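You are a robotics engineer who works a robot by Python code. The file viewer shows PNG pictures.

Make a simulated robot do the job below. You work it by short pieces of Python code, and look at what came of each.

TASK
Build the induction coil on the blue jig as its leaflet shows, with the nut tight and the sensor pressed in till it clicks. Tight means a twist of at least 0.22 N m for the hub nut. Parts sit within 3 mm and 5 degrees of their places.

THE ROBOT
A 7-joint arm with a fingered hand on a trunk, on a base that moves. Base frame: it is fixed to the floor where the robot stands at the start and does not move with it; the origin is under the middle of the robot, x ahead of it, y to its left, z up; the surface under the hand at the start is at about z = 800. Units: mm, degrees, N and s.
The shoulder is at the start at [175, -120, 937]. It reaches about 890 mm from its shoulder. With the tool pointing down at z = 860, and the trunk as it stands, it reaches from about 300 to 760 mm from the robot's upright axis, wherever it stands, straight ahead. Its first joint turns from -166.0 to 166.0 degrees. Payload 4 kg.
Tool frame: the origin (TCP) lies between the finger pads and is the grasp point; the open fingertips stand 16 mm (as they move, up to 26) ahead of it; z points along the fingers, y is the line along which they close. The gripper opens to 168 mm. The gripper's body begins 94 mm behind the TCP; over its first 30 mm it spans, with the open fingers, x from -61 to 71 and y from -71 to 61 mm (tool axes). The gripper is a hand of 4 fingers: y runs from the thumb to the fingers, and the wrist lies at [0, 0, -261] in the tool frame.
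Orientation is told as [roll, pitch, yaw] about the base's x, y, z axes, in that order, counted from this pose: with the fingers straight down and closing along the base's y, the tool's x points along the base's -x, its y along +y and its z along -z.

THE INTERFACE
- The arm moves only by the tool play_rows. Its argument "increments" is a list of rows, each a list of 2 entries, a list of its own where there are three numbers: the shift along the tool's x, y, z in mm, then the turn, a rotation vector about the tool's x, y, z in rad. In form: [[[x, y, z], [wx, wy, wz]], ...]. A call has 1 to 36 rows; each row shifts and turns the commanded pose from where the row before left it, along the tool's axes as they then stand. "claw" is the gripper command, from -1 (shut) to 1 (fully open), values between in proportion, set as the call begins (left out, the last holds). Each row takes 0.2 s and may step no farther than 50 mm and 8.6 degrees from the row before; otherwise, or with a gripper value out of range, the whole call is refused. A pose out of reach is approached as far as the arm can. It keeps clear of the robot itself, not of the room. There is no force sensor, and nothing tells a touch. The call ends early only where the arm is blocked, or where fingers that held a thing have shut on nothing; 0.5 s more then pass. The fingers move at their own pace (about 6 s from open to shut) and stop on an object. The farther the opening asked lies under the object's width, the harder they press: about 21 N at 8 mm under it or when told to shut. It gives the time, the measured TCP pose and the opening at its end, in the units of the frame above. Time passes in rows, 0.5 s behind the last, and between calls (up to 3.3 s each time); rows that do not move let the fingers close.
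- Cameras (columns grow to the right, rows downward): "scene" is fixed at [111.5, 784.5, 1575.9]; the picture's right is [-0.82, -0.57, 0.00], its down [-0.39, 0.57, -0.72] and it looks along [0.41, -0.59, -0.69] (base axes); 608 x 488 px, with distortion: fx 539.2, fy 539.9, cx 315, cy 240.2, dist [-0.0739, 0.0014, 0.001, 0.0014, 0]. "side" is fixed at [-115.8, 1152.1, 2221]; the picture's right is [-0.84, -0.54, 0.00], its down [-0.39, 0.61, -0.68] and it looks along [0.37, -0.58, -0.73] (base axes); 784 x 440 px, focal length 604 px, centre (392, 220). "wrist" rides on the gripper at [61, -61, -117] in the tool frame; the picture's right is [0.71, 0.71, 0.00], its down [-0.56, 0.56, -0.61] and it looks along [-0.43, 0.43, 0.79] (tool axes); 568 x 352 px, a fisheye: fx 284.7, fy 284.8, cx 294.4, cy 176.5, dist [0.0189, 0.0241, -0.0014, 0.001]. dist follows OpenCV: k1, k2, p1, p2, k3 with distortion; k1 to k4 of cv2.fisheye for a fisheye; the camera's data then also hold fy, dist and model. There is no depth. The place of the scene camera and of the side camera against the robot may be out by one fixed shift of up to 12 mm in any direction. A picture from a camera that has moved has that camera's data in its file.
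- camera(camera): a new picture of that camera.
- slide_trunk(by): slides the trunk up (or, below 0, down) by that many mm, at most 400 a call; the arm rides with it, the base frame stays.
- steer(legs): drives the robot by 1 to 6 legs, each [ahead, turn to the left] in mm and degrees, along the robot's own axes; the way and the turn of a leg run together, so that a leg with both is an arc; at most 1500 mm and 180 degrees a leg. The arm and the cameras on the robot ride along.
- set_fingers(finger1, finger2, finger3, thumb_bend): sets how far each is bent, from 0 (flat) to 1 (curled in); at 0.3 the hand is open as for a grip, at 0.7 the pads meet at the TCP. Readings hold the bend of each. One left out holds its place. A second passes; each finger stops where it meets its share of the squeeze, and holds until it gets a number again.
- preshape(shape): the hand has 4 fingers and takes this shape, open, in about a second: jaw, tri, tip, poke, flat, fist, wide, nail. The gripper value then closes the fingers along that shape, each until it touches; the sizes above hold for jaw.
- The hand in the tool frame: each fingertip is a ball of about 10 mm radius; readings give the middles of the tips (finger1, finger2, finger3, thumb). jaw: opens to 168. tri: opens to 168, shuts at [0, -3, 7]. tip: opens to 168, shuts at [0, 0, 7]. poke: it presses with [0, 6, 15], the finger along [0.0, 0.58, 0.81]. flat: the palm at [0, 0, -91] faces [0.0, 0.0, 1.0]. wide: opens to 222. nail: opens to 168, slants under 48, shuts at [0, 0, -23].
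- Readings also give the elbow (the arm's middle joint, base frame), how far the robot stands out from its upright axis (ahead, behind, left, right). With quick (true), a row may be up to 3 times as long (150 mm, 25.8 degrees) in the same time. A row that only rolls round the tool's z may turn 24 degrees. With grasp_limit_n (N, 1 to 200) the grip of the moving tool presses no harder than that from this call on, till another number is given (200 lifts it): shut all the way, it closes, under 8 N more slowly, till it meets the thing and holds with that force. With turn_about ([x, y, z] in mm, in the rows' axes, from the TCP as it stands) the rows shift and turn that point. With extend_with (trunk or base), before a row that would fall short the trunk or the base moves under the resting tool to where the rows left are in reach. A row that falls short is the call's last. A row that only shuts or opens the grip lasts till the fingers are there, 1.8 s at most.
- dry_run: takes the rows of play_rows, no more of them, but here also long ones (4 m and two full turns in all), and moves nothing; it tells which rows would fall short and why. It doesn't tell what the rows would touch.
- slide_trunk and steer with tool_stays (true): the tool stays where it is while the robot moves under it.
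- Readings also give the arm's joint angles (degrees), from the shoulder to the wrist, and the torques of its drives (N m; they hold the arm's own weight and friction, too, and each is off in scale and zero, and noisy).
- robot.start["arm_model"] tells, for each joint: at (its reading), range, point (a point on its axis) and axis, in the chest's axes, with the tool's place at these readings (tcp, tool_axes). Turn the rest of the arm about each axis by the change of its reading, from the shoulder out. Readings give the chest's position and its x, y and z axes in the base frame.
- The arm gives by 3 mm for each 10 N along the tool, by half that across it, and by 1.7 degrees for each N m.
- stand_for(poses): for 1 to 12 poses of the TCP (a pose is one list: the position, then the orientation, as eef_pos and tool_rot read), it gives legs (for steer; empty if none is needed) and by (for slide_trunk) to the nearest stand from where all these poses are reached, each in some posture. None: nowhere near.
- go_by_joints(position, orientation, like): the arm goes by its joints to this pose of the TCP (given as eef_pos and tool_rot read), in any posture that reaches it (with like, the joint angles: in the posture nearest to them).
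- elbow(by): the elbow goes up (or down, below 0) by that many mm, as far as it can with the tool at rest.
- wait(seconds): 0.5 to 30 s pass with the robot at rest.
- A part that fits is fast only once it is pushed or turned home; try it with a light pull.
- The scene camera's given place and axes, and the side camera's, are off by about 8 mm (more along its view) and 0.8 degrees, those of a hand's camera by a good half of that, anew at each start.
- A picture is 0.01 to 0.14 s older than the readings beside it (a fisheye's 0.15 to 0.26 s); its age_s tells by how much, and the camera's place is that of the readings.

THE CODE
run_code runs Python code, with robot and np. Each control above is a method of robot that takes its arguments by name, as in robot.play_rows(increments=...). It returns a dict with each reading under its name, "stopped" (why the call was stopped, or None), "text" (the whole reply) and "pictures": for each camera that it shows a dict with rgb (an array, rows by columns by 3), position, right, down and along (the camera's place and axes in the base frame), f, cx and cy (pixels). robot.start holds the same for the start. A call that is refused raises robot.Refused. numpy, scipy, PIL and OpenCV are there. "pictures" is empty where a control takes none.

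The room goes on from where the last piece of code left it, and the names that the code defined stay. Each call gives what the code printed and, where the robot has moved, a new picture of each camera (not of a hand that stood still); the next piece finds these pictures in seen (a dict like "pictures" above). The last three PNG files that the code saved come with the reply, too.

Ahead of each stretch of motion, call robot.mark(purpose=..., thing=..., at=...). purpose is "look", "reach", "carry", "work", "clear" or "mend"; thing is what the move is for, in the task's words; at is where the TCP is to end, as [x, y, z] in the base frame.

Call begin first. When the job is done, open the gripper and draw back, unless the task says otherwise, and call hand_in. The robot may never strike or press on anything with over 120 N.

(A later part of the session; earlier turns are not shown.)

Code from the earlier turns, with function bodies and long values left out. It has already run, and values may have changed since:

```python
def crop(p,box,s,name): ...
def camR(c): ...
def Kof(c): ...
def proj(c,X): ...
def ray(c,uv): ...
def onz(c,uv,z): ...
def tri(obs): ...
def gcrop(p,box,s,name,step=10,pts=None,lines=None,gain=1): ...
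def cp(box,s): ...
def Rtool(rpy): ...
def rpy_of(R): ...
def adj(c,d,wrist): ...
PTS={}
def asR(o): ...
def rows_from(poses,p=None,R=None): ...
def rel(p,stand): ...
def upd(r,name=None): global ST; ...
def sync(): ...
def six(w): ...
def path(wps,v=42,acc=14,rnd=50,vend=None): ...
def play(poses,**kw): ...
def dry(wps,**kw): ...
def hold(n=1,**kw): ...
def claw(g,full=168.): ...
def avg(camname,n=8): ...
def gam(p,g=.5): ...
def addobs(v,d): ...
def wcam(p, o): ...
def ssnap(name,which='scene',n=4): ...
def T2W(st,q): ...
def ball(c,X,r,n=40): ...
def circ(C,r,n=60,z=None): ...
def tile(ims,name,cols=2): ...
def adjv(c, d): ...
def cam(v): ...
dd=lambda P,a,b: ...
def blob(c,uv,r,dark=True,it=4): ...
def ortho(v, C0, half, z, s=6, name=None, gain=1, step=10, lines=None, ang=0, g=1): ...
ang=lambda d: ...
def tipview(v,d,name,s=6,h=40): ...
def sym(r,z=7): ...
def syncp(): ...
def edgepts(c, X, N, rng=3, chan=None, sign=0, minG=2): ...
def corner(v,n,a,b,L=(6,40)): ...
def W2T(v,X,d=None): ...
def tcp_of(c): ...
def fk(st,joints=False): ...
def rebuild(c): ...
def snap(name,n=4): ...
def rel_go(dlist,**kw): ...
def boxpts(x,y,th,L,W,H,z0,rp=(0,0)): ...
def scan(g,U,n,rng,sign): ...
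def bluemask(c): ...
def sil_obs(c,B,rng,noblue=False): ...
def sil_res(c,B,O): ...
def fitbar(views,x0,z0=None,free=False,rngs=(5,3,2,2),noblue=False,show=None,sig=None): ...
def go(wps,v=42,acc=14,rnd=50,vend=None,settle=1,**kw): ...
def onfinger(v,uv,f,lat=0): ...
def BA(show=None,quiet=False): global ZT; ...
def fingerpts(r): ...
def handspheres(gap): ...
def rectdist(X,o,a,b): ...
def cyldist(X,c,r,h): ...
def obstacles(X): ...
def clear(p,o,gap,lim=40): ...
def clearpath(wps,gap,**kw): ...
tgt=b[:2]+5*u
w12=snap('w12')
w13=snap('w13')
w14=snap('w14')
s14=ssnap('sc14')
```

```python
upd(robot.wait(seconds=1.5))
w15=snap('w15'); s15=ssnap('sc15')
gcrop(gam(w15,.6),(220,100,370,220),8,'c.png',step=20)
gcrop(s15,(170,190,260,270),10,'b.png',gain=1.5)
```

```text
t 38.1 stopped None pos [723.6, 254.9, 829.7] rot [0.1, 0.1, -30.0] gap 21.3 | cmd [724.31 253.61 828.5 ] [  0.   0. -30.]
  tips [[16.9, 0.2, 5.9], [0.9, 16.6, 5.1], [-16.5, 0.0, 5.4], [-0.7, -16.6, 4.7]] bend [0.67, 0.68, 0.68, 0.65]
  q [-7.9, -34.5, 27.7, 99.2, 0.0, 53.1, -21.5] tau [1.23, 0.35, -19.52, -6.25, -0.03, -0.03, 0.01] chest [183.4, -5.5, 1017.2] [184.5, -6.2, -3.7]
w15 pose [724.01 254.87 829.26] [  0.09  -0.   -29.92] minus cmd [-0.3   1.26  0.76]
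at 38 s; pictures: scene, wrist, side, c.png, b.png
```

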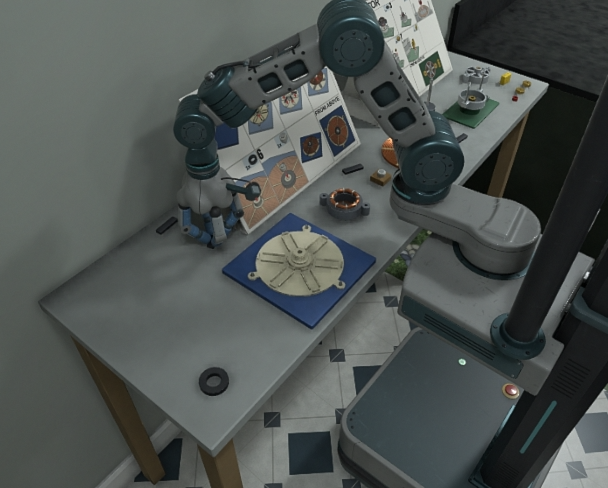

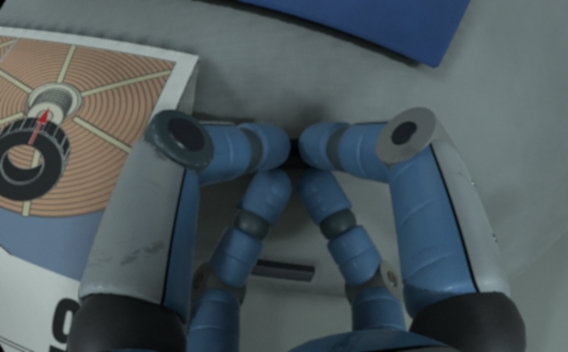

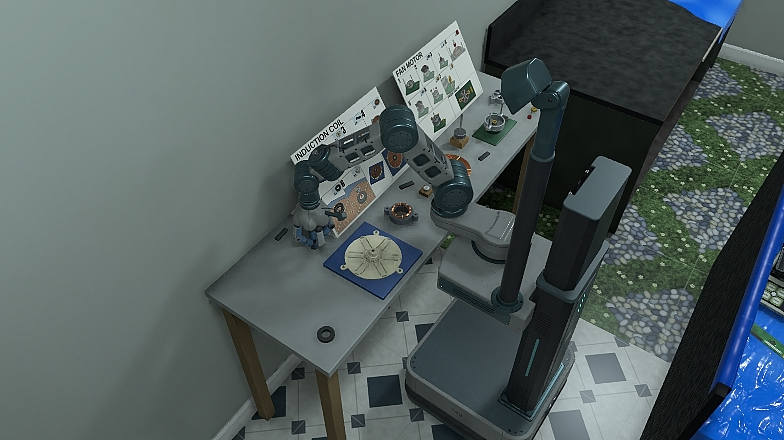

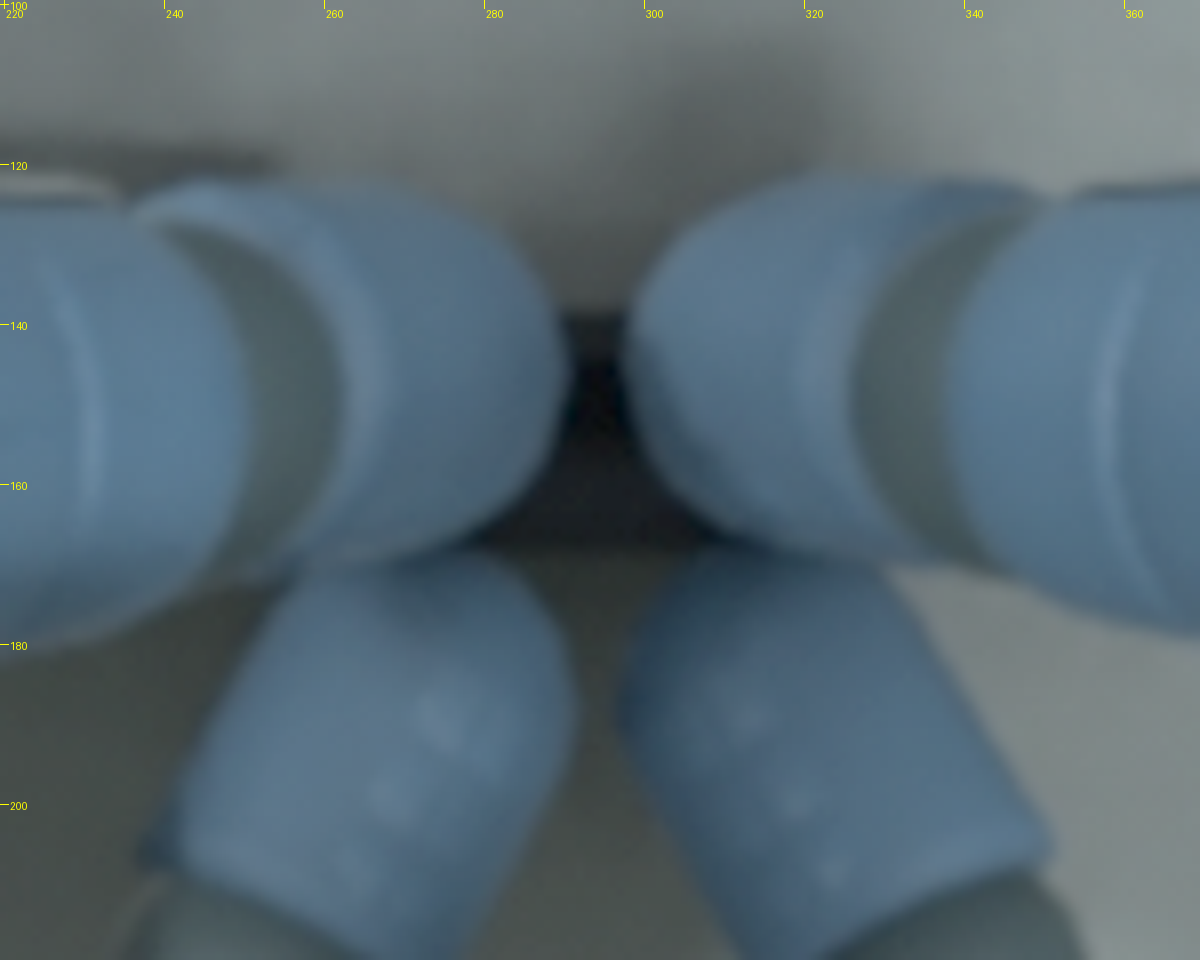

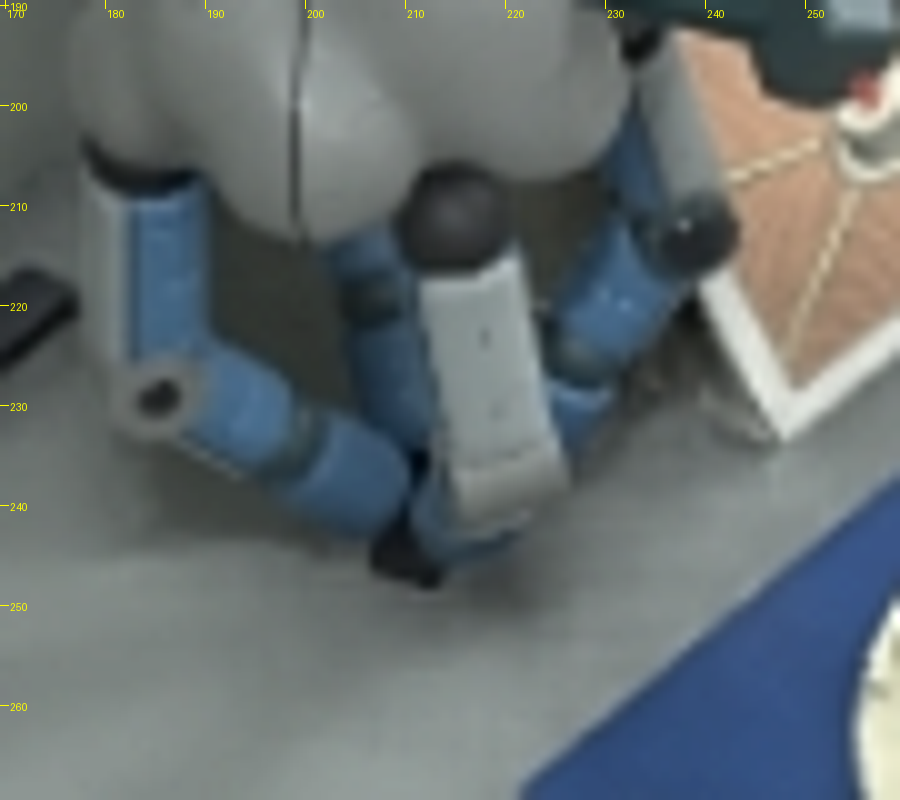

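```python
HC=PTS['H'].copy(); PA=57.6+30
def pocket(k,r0=26,r1=80.5,w=8.5):
    a=np.radians(PA+60*k); e=np.array([np.cos(a),np.sin(a)]); n=np.array([-e[1],e[0]])
    return [HC[:2]+e*r+n*s for r,s in ((r0,-w),(r1,-w),(r1,w),(r0,w),(r0,-w))]
ortho('w9',HC,90,819.5,8,'a.png',ang=PA+60,lines=[pocket(k) for k in range(6)],g=1.6,gain=1.7)
ortho('sc9',HC,90,819.5,8,'b.png',ang=PA+60,lines=[pocket(k) for k in range(6)],g=1.6,gain=1.7)
ims=[]
x13=fitbar(['w13'],[725.6,249.3,105],show=ims,noblue=True,rngs=(4,2,2)); print(W2T('w13',np.r_[x13[:2],803]))
x15=fitbar(['w15','sc15'],[725.3,249.8,105],z0=807,show=ims,noblue=True,rngs=(3,2,2),sig=[3,3,.5,.15,.15,.05,3,.02,.02]); print(W2T('w15',np.r_[x15[:2],x15[6]]))
tile(ims,'c.png',3)
```

```text
['w13'] [726.42 249.68 106.91  52.3   15.66   5.02 800.77  -0.    -0.  ] n [28] med 0.12049605150321241
[-3.89 -3.13 14.9 ]
['w15', 'sc15'] [723.56 251.75 105.12  52.31  15.4    5.01 810.67  -0.     0.  ] n [13, 13] med 0.1927475109313934
[-1.17 -2.96 18.58]
at 38 s; pictures: a.png, b.png, c.png
```

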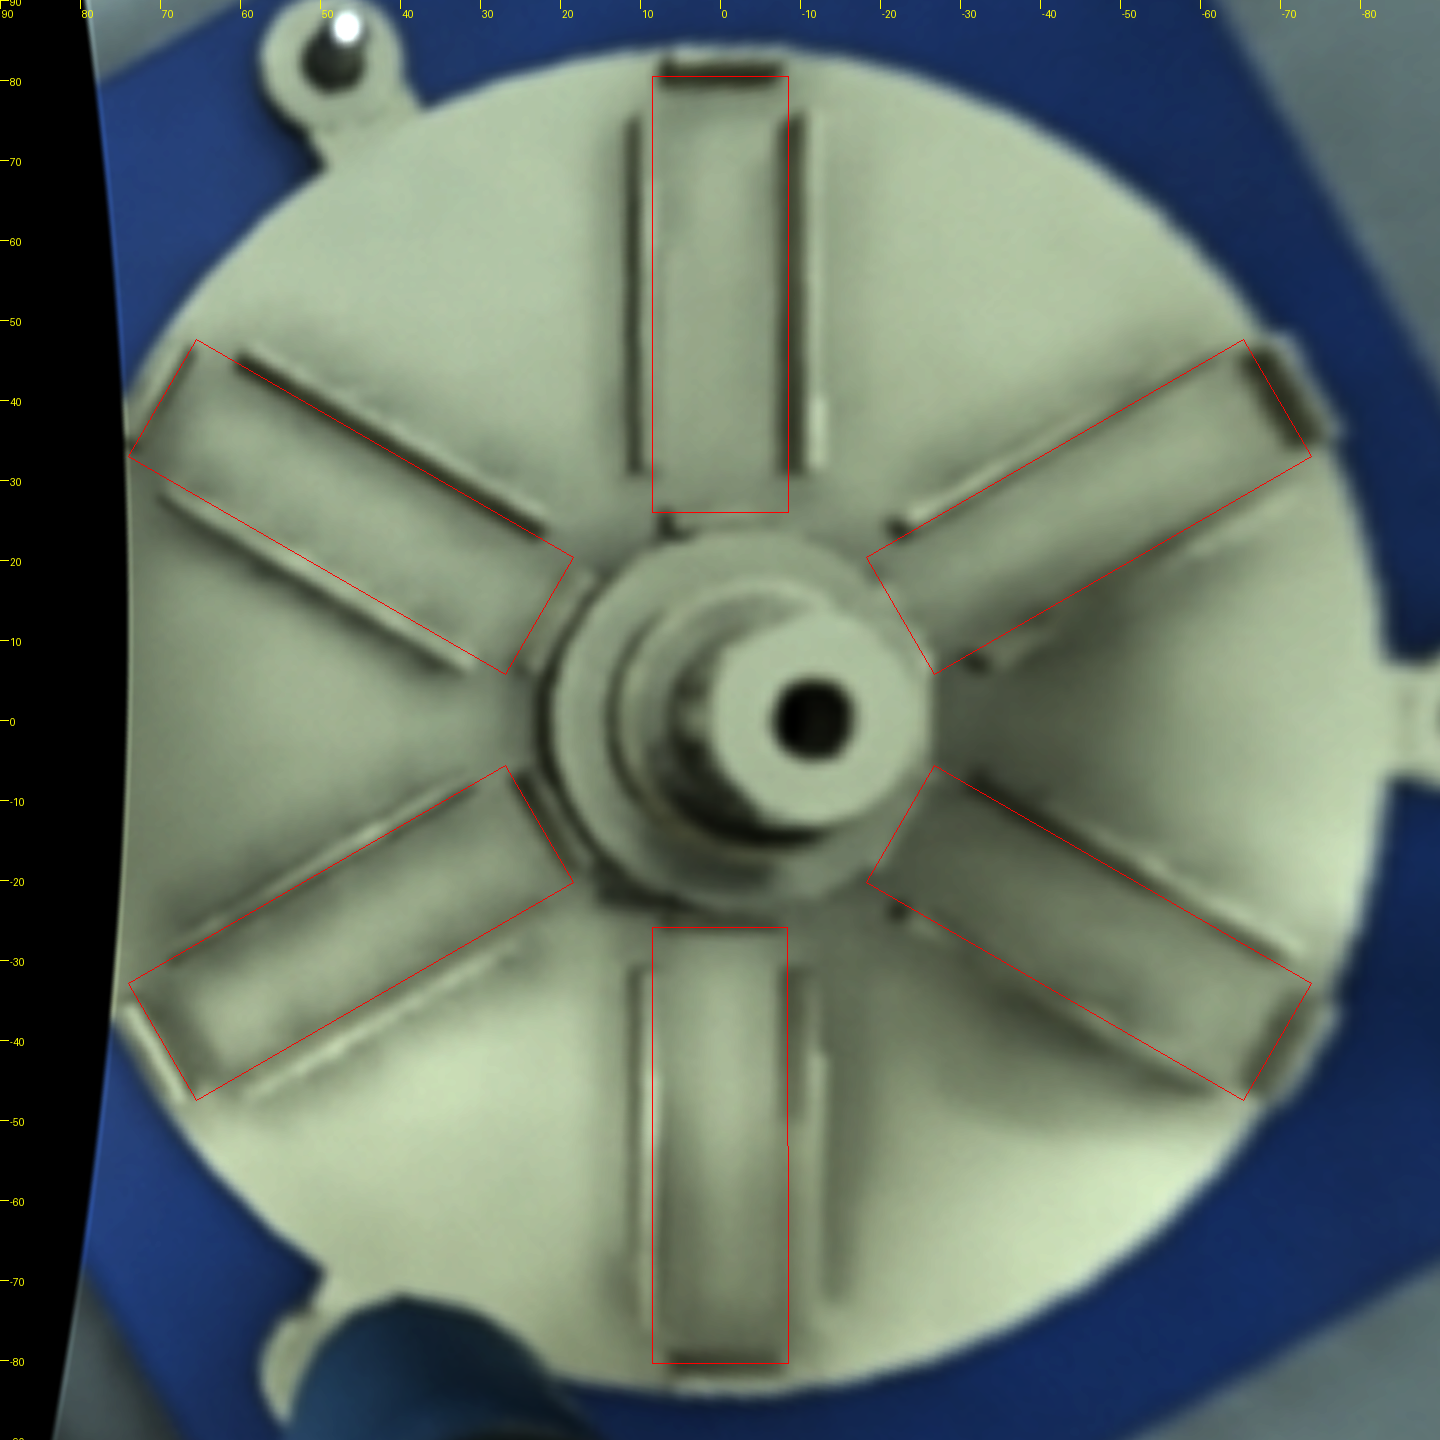

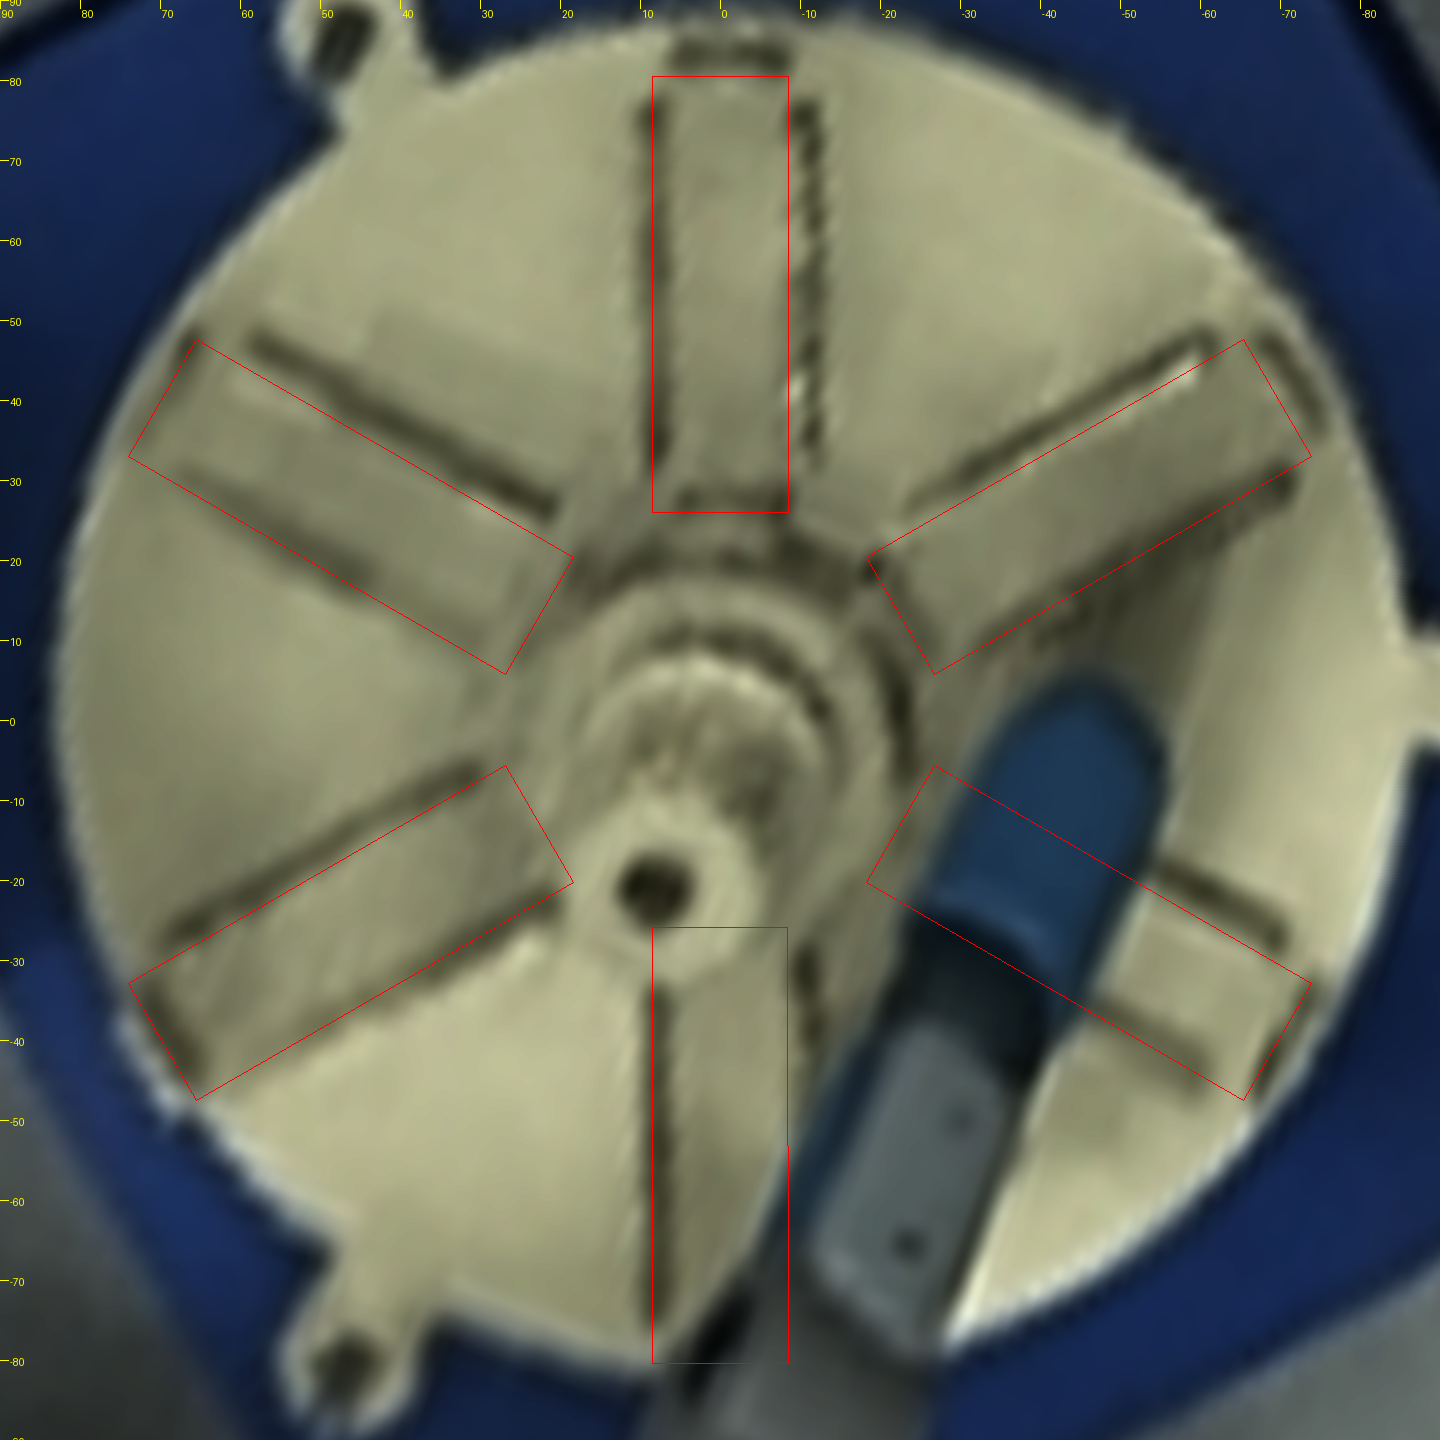

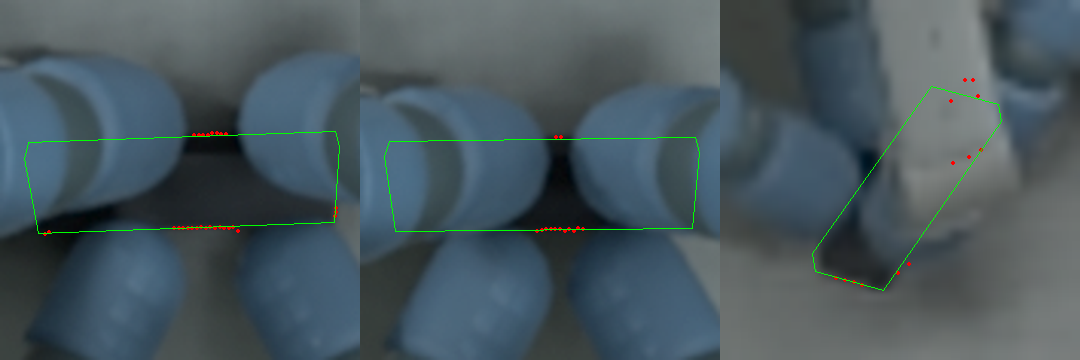

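```python
ims=[]
def pinview(v,p,zs,r=2.75,h=22,extra=()):
    c=cam(v); P=PTS[p]; u=proj(c,[P[0],P[1],817])[0].astype(int)
    return gcrop(gam(c,.7),(u[0]-h,u[1]-h,u[0]+h,u[1]+h),480/(2*h),None,step=0,lines=[proj(c,circ(P,r,z=z)) for z in zs]+[proj(c,circ(P,rr,z=z)) for rr,z in extra])
tile([pinview('w5','p2',[824.3,810.7]),pinview('w2','p2',[824.3,810.7],h=14),pinview('w2','p3',[824.3,810.7],h=14),pinview('sc2','p2',[824.3,810.7],h=8),pinview('sc2','p3',[824.3,810.7],h=8),pinview('sc2','p1',[824.3,810.7],h=8)],'a.png',3)
ex=[(9,817),(9,810.7)]
tile([pinview('w7','p2',[824.3],extra=ex),pinview('w7','p1',[824.3],extra=ex),pinview('w10','p3',[824.3],extra=ex),pinview('w9','p2',[824.3],extra=ex),pinview('sc15','p2',[824.3],h=10,extra=ex),pinview('sc15','p3',[824.3],h=10,extra=ex)],'b.png',3)
gcrop(gam(s15,.7),(270,265,370,335),14,'c.png')
```

```text
at 38 s; pictures: a.png, b.png, c.png
```

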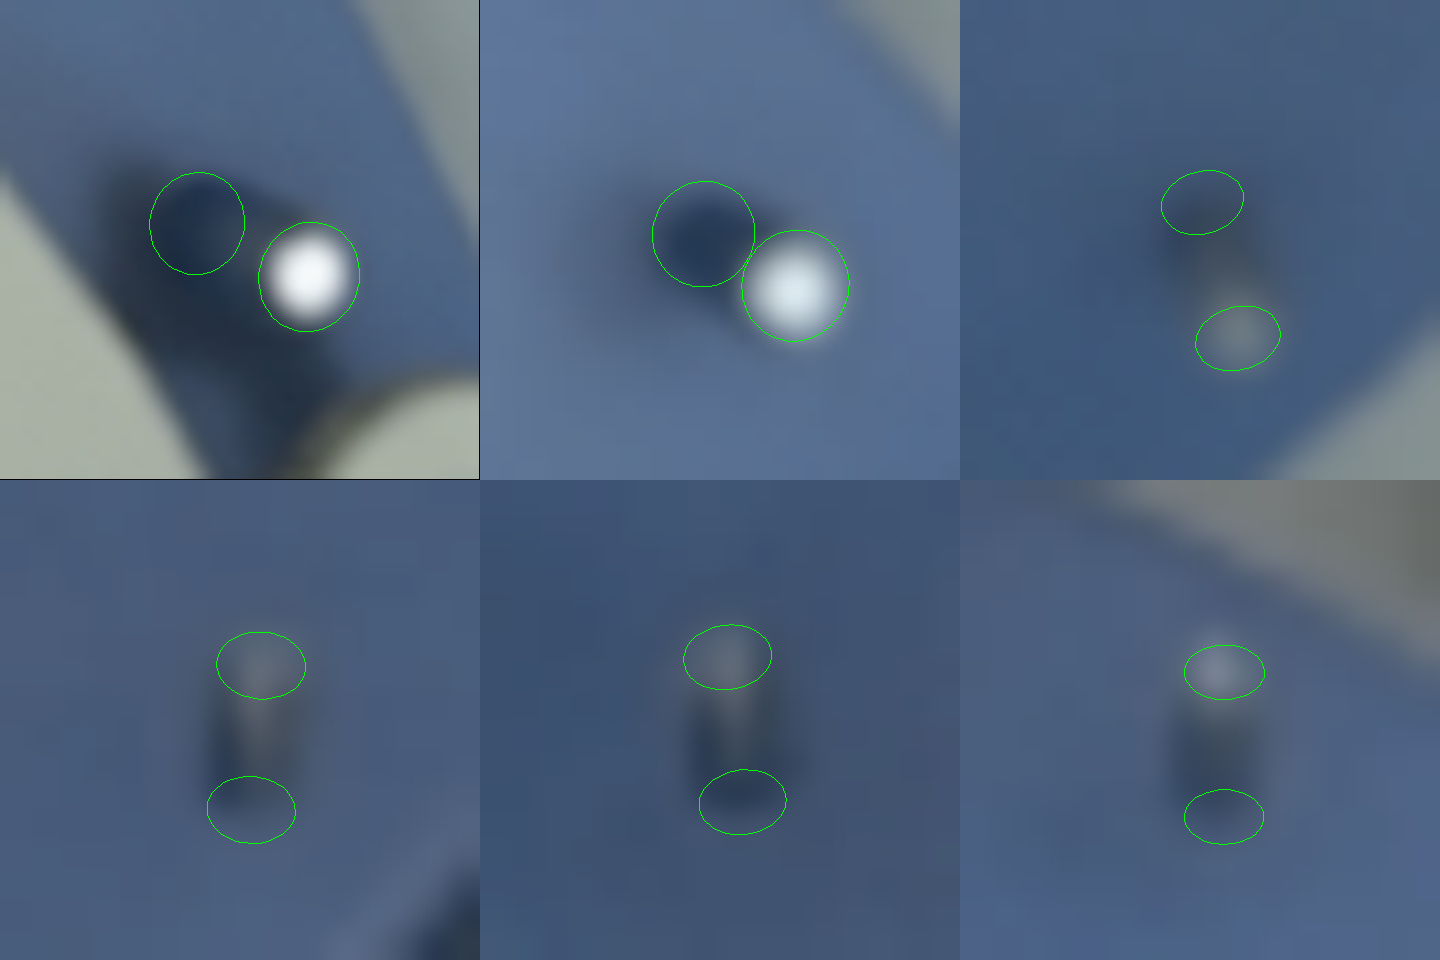

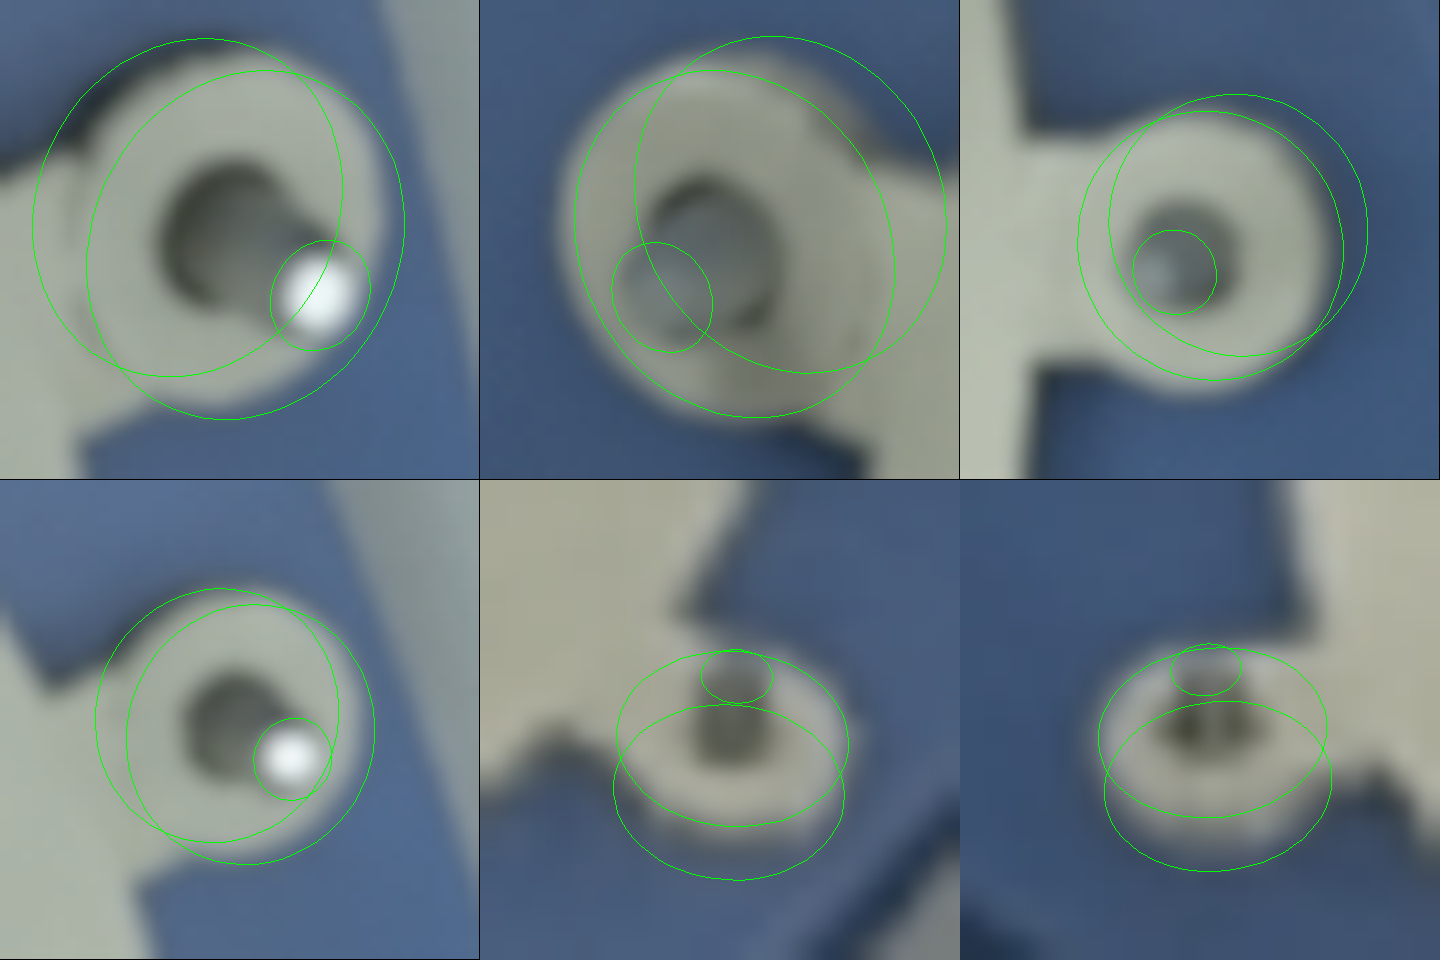

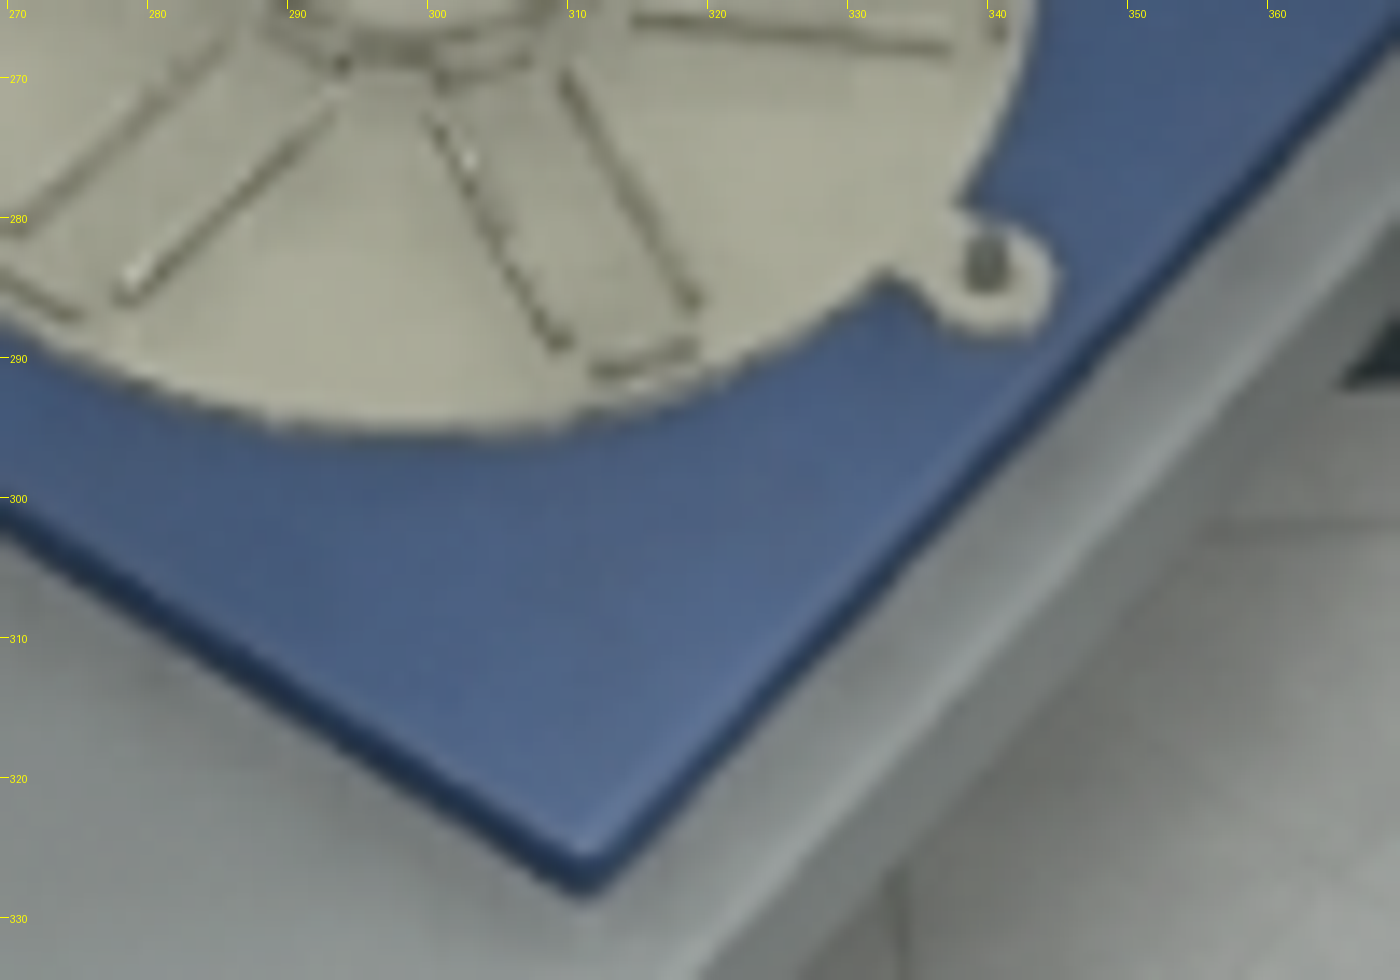

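```python
def pk(az,r): a=np.radians(az); return HC[:2]+r*np.array([np.cos(a),np.sin(a)])
def pocket(k,r0=26,r1=81.2,w=9.6):
    a=np.radians(PA+60*k); e=np.array([np.cos(a),np.sin(a)]); n=np.array([-e[1],e[0]])
    return [HC[:2]+e*r+n*s for r,s in ((r0,-w),(r1,-w),(r1,w),(r0,w),(r0,-w))]
def dense(L,z,n=8):
    L=np.array(L); return np.array([[*(a+(b-a)*t),z] for a,b in zip(L[:-1],L[1:]) for t in np.linspace(0,1,n)])
t=pk(87.6,58.3)-[0,.5]
W_=[[720,255,856,-31],[t[0],t[1],856,-47.4],[t[0],t[1],846,-47.4]]
print(clearpath(W_,14))
go(W_,v=25,acc=6,vend=4,rnd=[20,8])
w16=snap('w16'); s16=ssnap('sc16')
def carrierlines(c): return [proj(c,dense(pocket(k),822)) for k in range(6)]+[proj(c,circ(HC,4.3)),proj(c,circ(HC,84.5,120,z=816.5))]
c=cam('w16'); gcrop(w16,(0,0,568,352),2.5,'c.png',step=20,lines=carrierlines(c),pts=proj(c,[PTS[k] for k in ['p1','p2','p3','J3','J4']]))
c=cam('sc16'); gcrop(s16,(235,235,325,305),14,'b.png',lines=carrierlines(c),gain=1.3)
```

```text
{'board': (13.7, 3, -43, [723.0, 254.0, 837.0])}
t 40.4 stopped stopped in row 10: the held thing left the tool; the commanded pose is now the measured one pos [572.5, 262.7, 855.4] rot [0.2, -0.3, -44.8] gap 1.2 | cmd [547.07 263.66 846.  ] [  0.    0.  -47.4]
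  tips [[11.9, -0.4, 7.4], [0.4, 11.5, 7.7], [-11.4, -0.4, 6.5], [0.3, -11.3, 6.6]] bend [0.68, 0.68, 0.68, 0.7]
  q [-13.9, -45.7, 3.9, 126.7, 0.4, 49.4, 10.3] tau [1.42, 0.82, -11.35, -6.01, -0.07, 0.0, -0.01] chest [183.1, -5.7, 1017.3] [184.5, -6.2, -3.7]
time_s: 40.4
eef_pos: [572.5, 262.7, 855.4]
tool_rot: [0.2, -0.3, -44.8]
finger_gap: 1.2
shape: jaw
bend: [0.68, 0.68, 0.68, 0.7]
fingertips: [[11.9, -0.4, 7.4], [0.4, 11.5, 7.7], [-11.4, -0.4, 6.5], [0.3, -11.3, 6.6]]
joint angles: [-13.9, -45.7, 3.9, 126.7, 0.4, 49.4, 10.3]
joint torques: [1.42, 0.82, -11.35, -6.01, -0.07, 0.0, -0.01]
elbow: [436.9, 67.6, 1274.7]
joints allow a turn about the tool's z of: [180.0, -180.0]
trunk travel left (down, up): [-501.0, 89.0]
robot x, y, heading: [184.5, -6.2, -3.7]
stands out: [430.0, 255.0, 353.0, 267.0]
chest position: [183.1, -5.7, 1017.3]
chest axes: [[0.9978, -0.0667, 0.0002], [0.0667, 0.9978, 0.0], [-0.0002, 0.0, 1.0]]
stopped in row 10: the held thing left the tool; the commanded pose is now the measured one
w16 pose [572.53 262.24 856.11] [  0.15  -0.32 -44.8 ] minus cmd [ 0.03 -0.46  0.71]
at 40 s; pictures: scene, wrist, side, c.png, b.png
```

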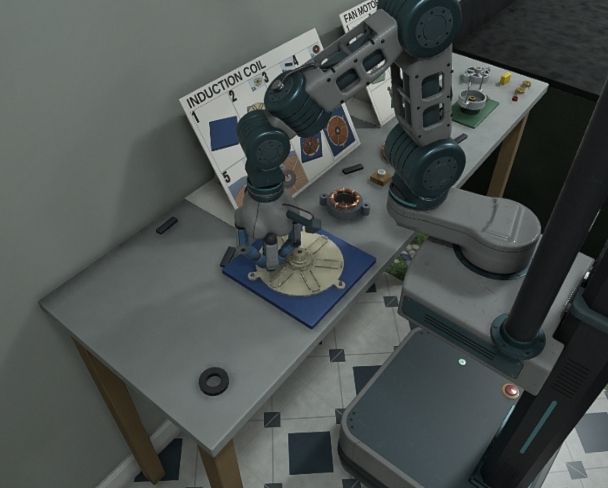

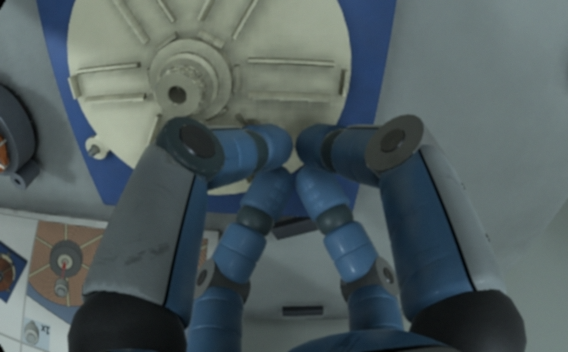

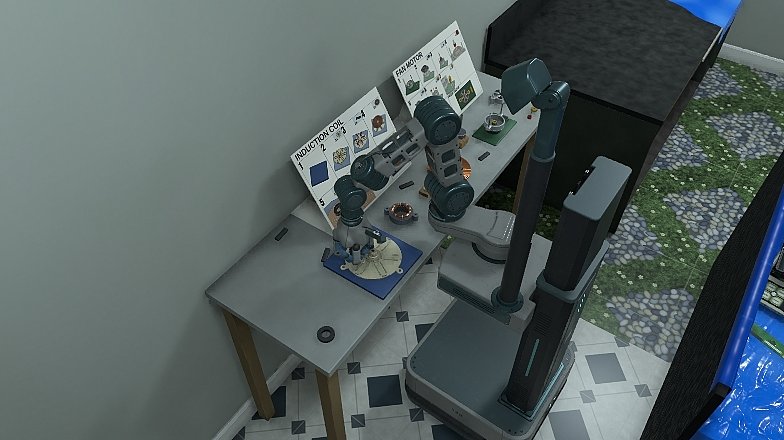

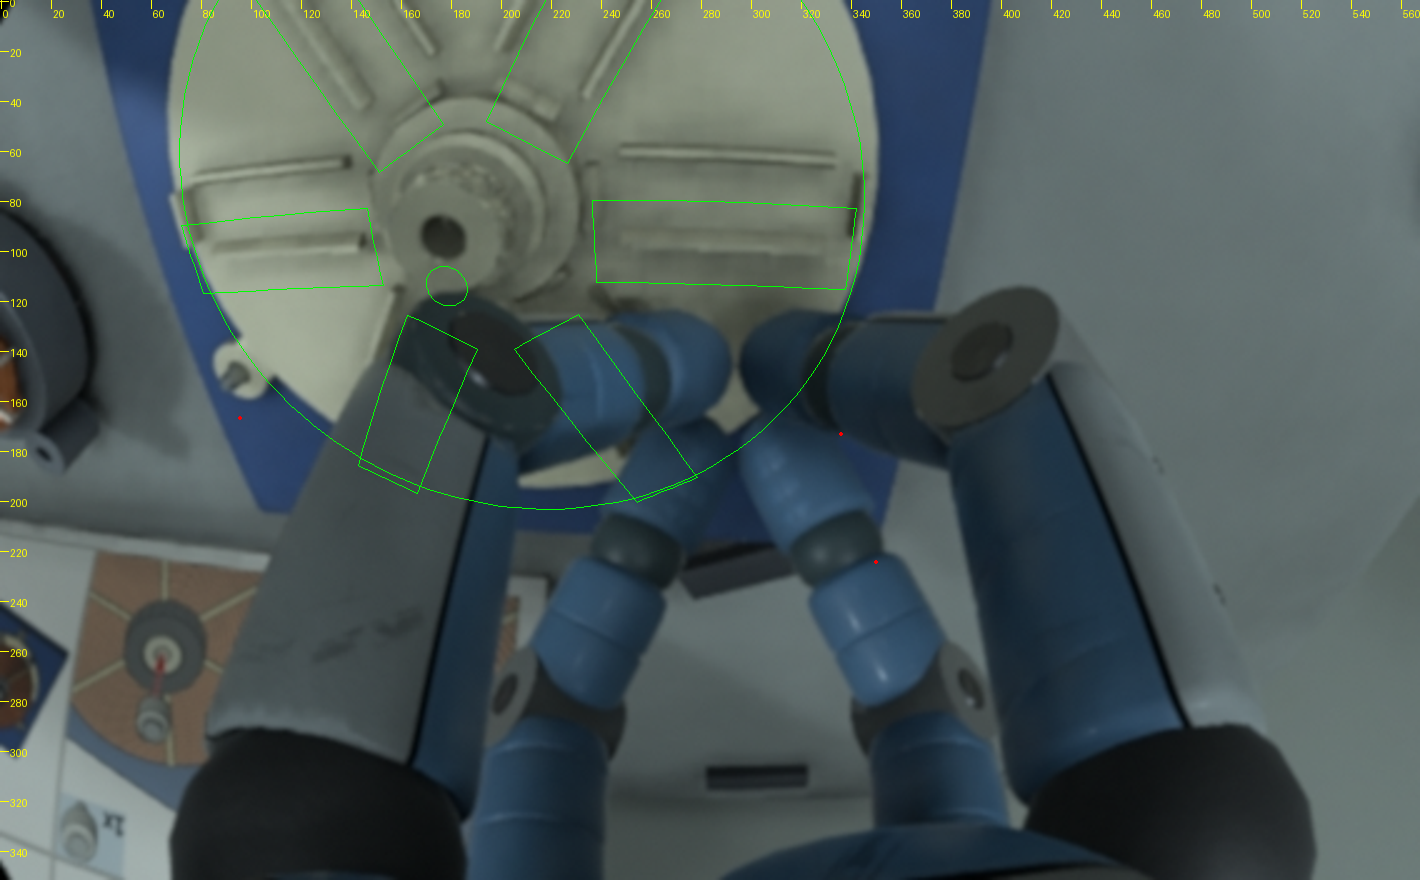

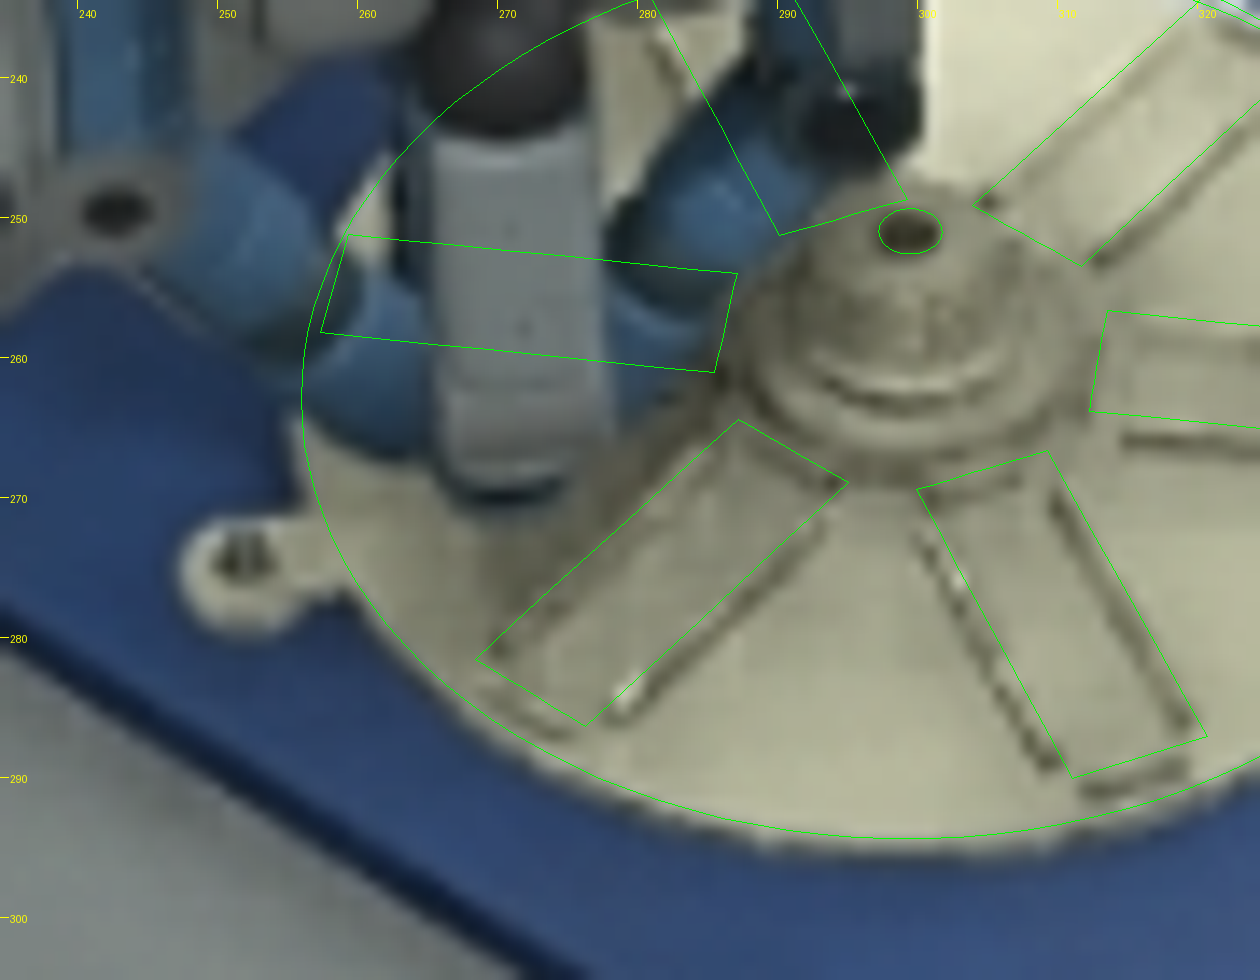

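```python
upd(robot.wait(seconds=0.5))
w17=snap('w17'); s17=ssnap('sc17'); d17=ssnap('sd17','side')
print(onz(cam('sc17'),[(228,256.5),(224,265),(232,248)],803))
ims=[]
x=fitbar(['sc17','w17'],[*onz(cam('sc17'),(228,256.5),803)[0][:2],108],show=ims,noblue=True)
tile(ims,'a.png',2)
c=cam('w17'); gcrop(w17,(0,0,568,352),2.5,'c.png',step=20,lines=carrierlines(c),pts=proj(c,[PTS[k] for k in ['p1','p2','p3','J3','J4']]))
gcrop(s17,(195,215,295,295),12,'b.png',gain=1.5)
print(PTS['J1'],PTS['J4'])
```

```text
t 41.0 stopped None pos [572.8, 263.0, 855.2] rot [-0.1, -0.1, -44.7] gap 0.1 | cmd [572.5 262.7 855.4] [  0.2  -0.3 -44.8]
  tips [[11.1, 0.0, 7.9], [0.5, 9.9, 7.5], [-10.9, -0.2, 7.8], [0.2, -9.5, 8.1]] bend [0.69, 0.69, 0.69, 0.7]
  q [-13.9, -45.6, 4.0, 126.6, 0.2, 49.5, 10.3] tau [1.37, 0.34, -11.36, -5.77, -0.15, 0.02, -0.01] chest [183.4, -5.5, 1017.2] [184.5, -6.2, -3.7]
w17 pose [572.94 262.89 856.08] [ -0.04  -0.15 -44.75] minus cmd [0.44 0.19 0.68]
[[675.44 268.91 803.  ]
 [666.46 290.93 803.  ]
 [684.7  246.21 803.  ]]
['sc17', 'w17'] [675.63 270.12 110.98  52.3   15.61   5.03 800.77  -0.     0.  ] n [21, 52] med 0.09899493560573672
[650.33  97.22 810.68] [658.63 307.25 810.7 ]
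at 41 s; pictures: scene, wrist, side, a.png, c.png, b.png
```

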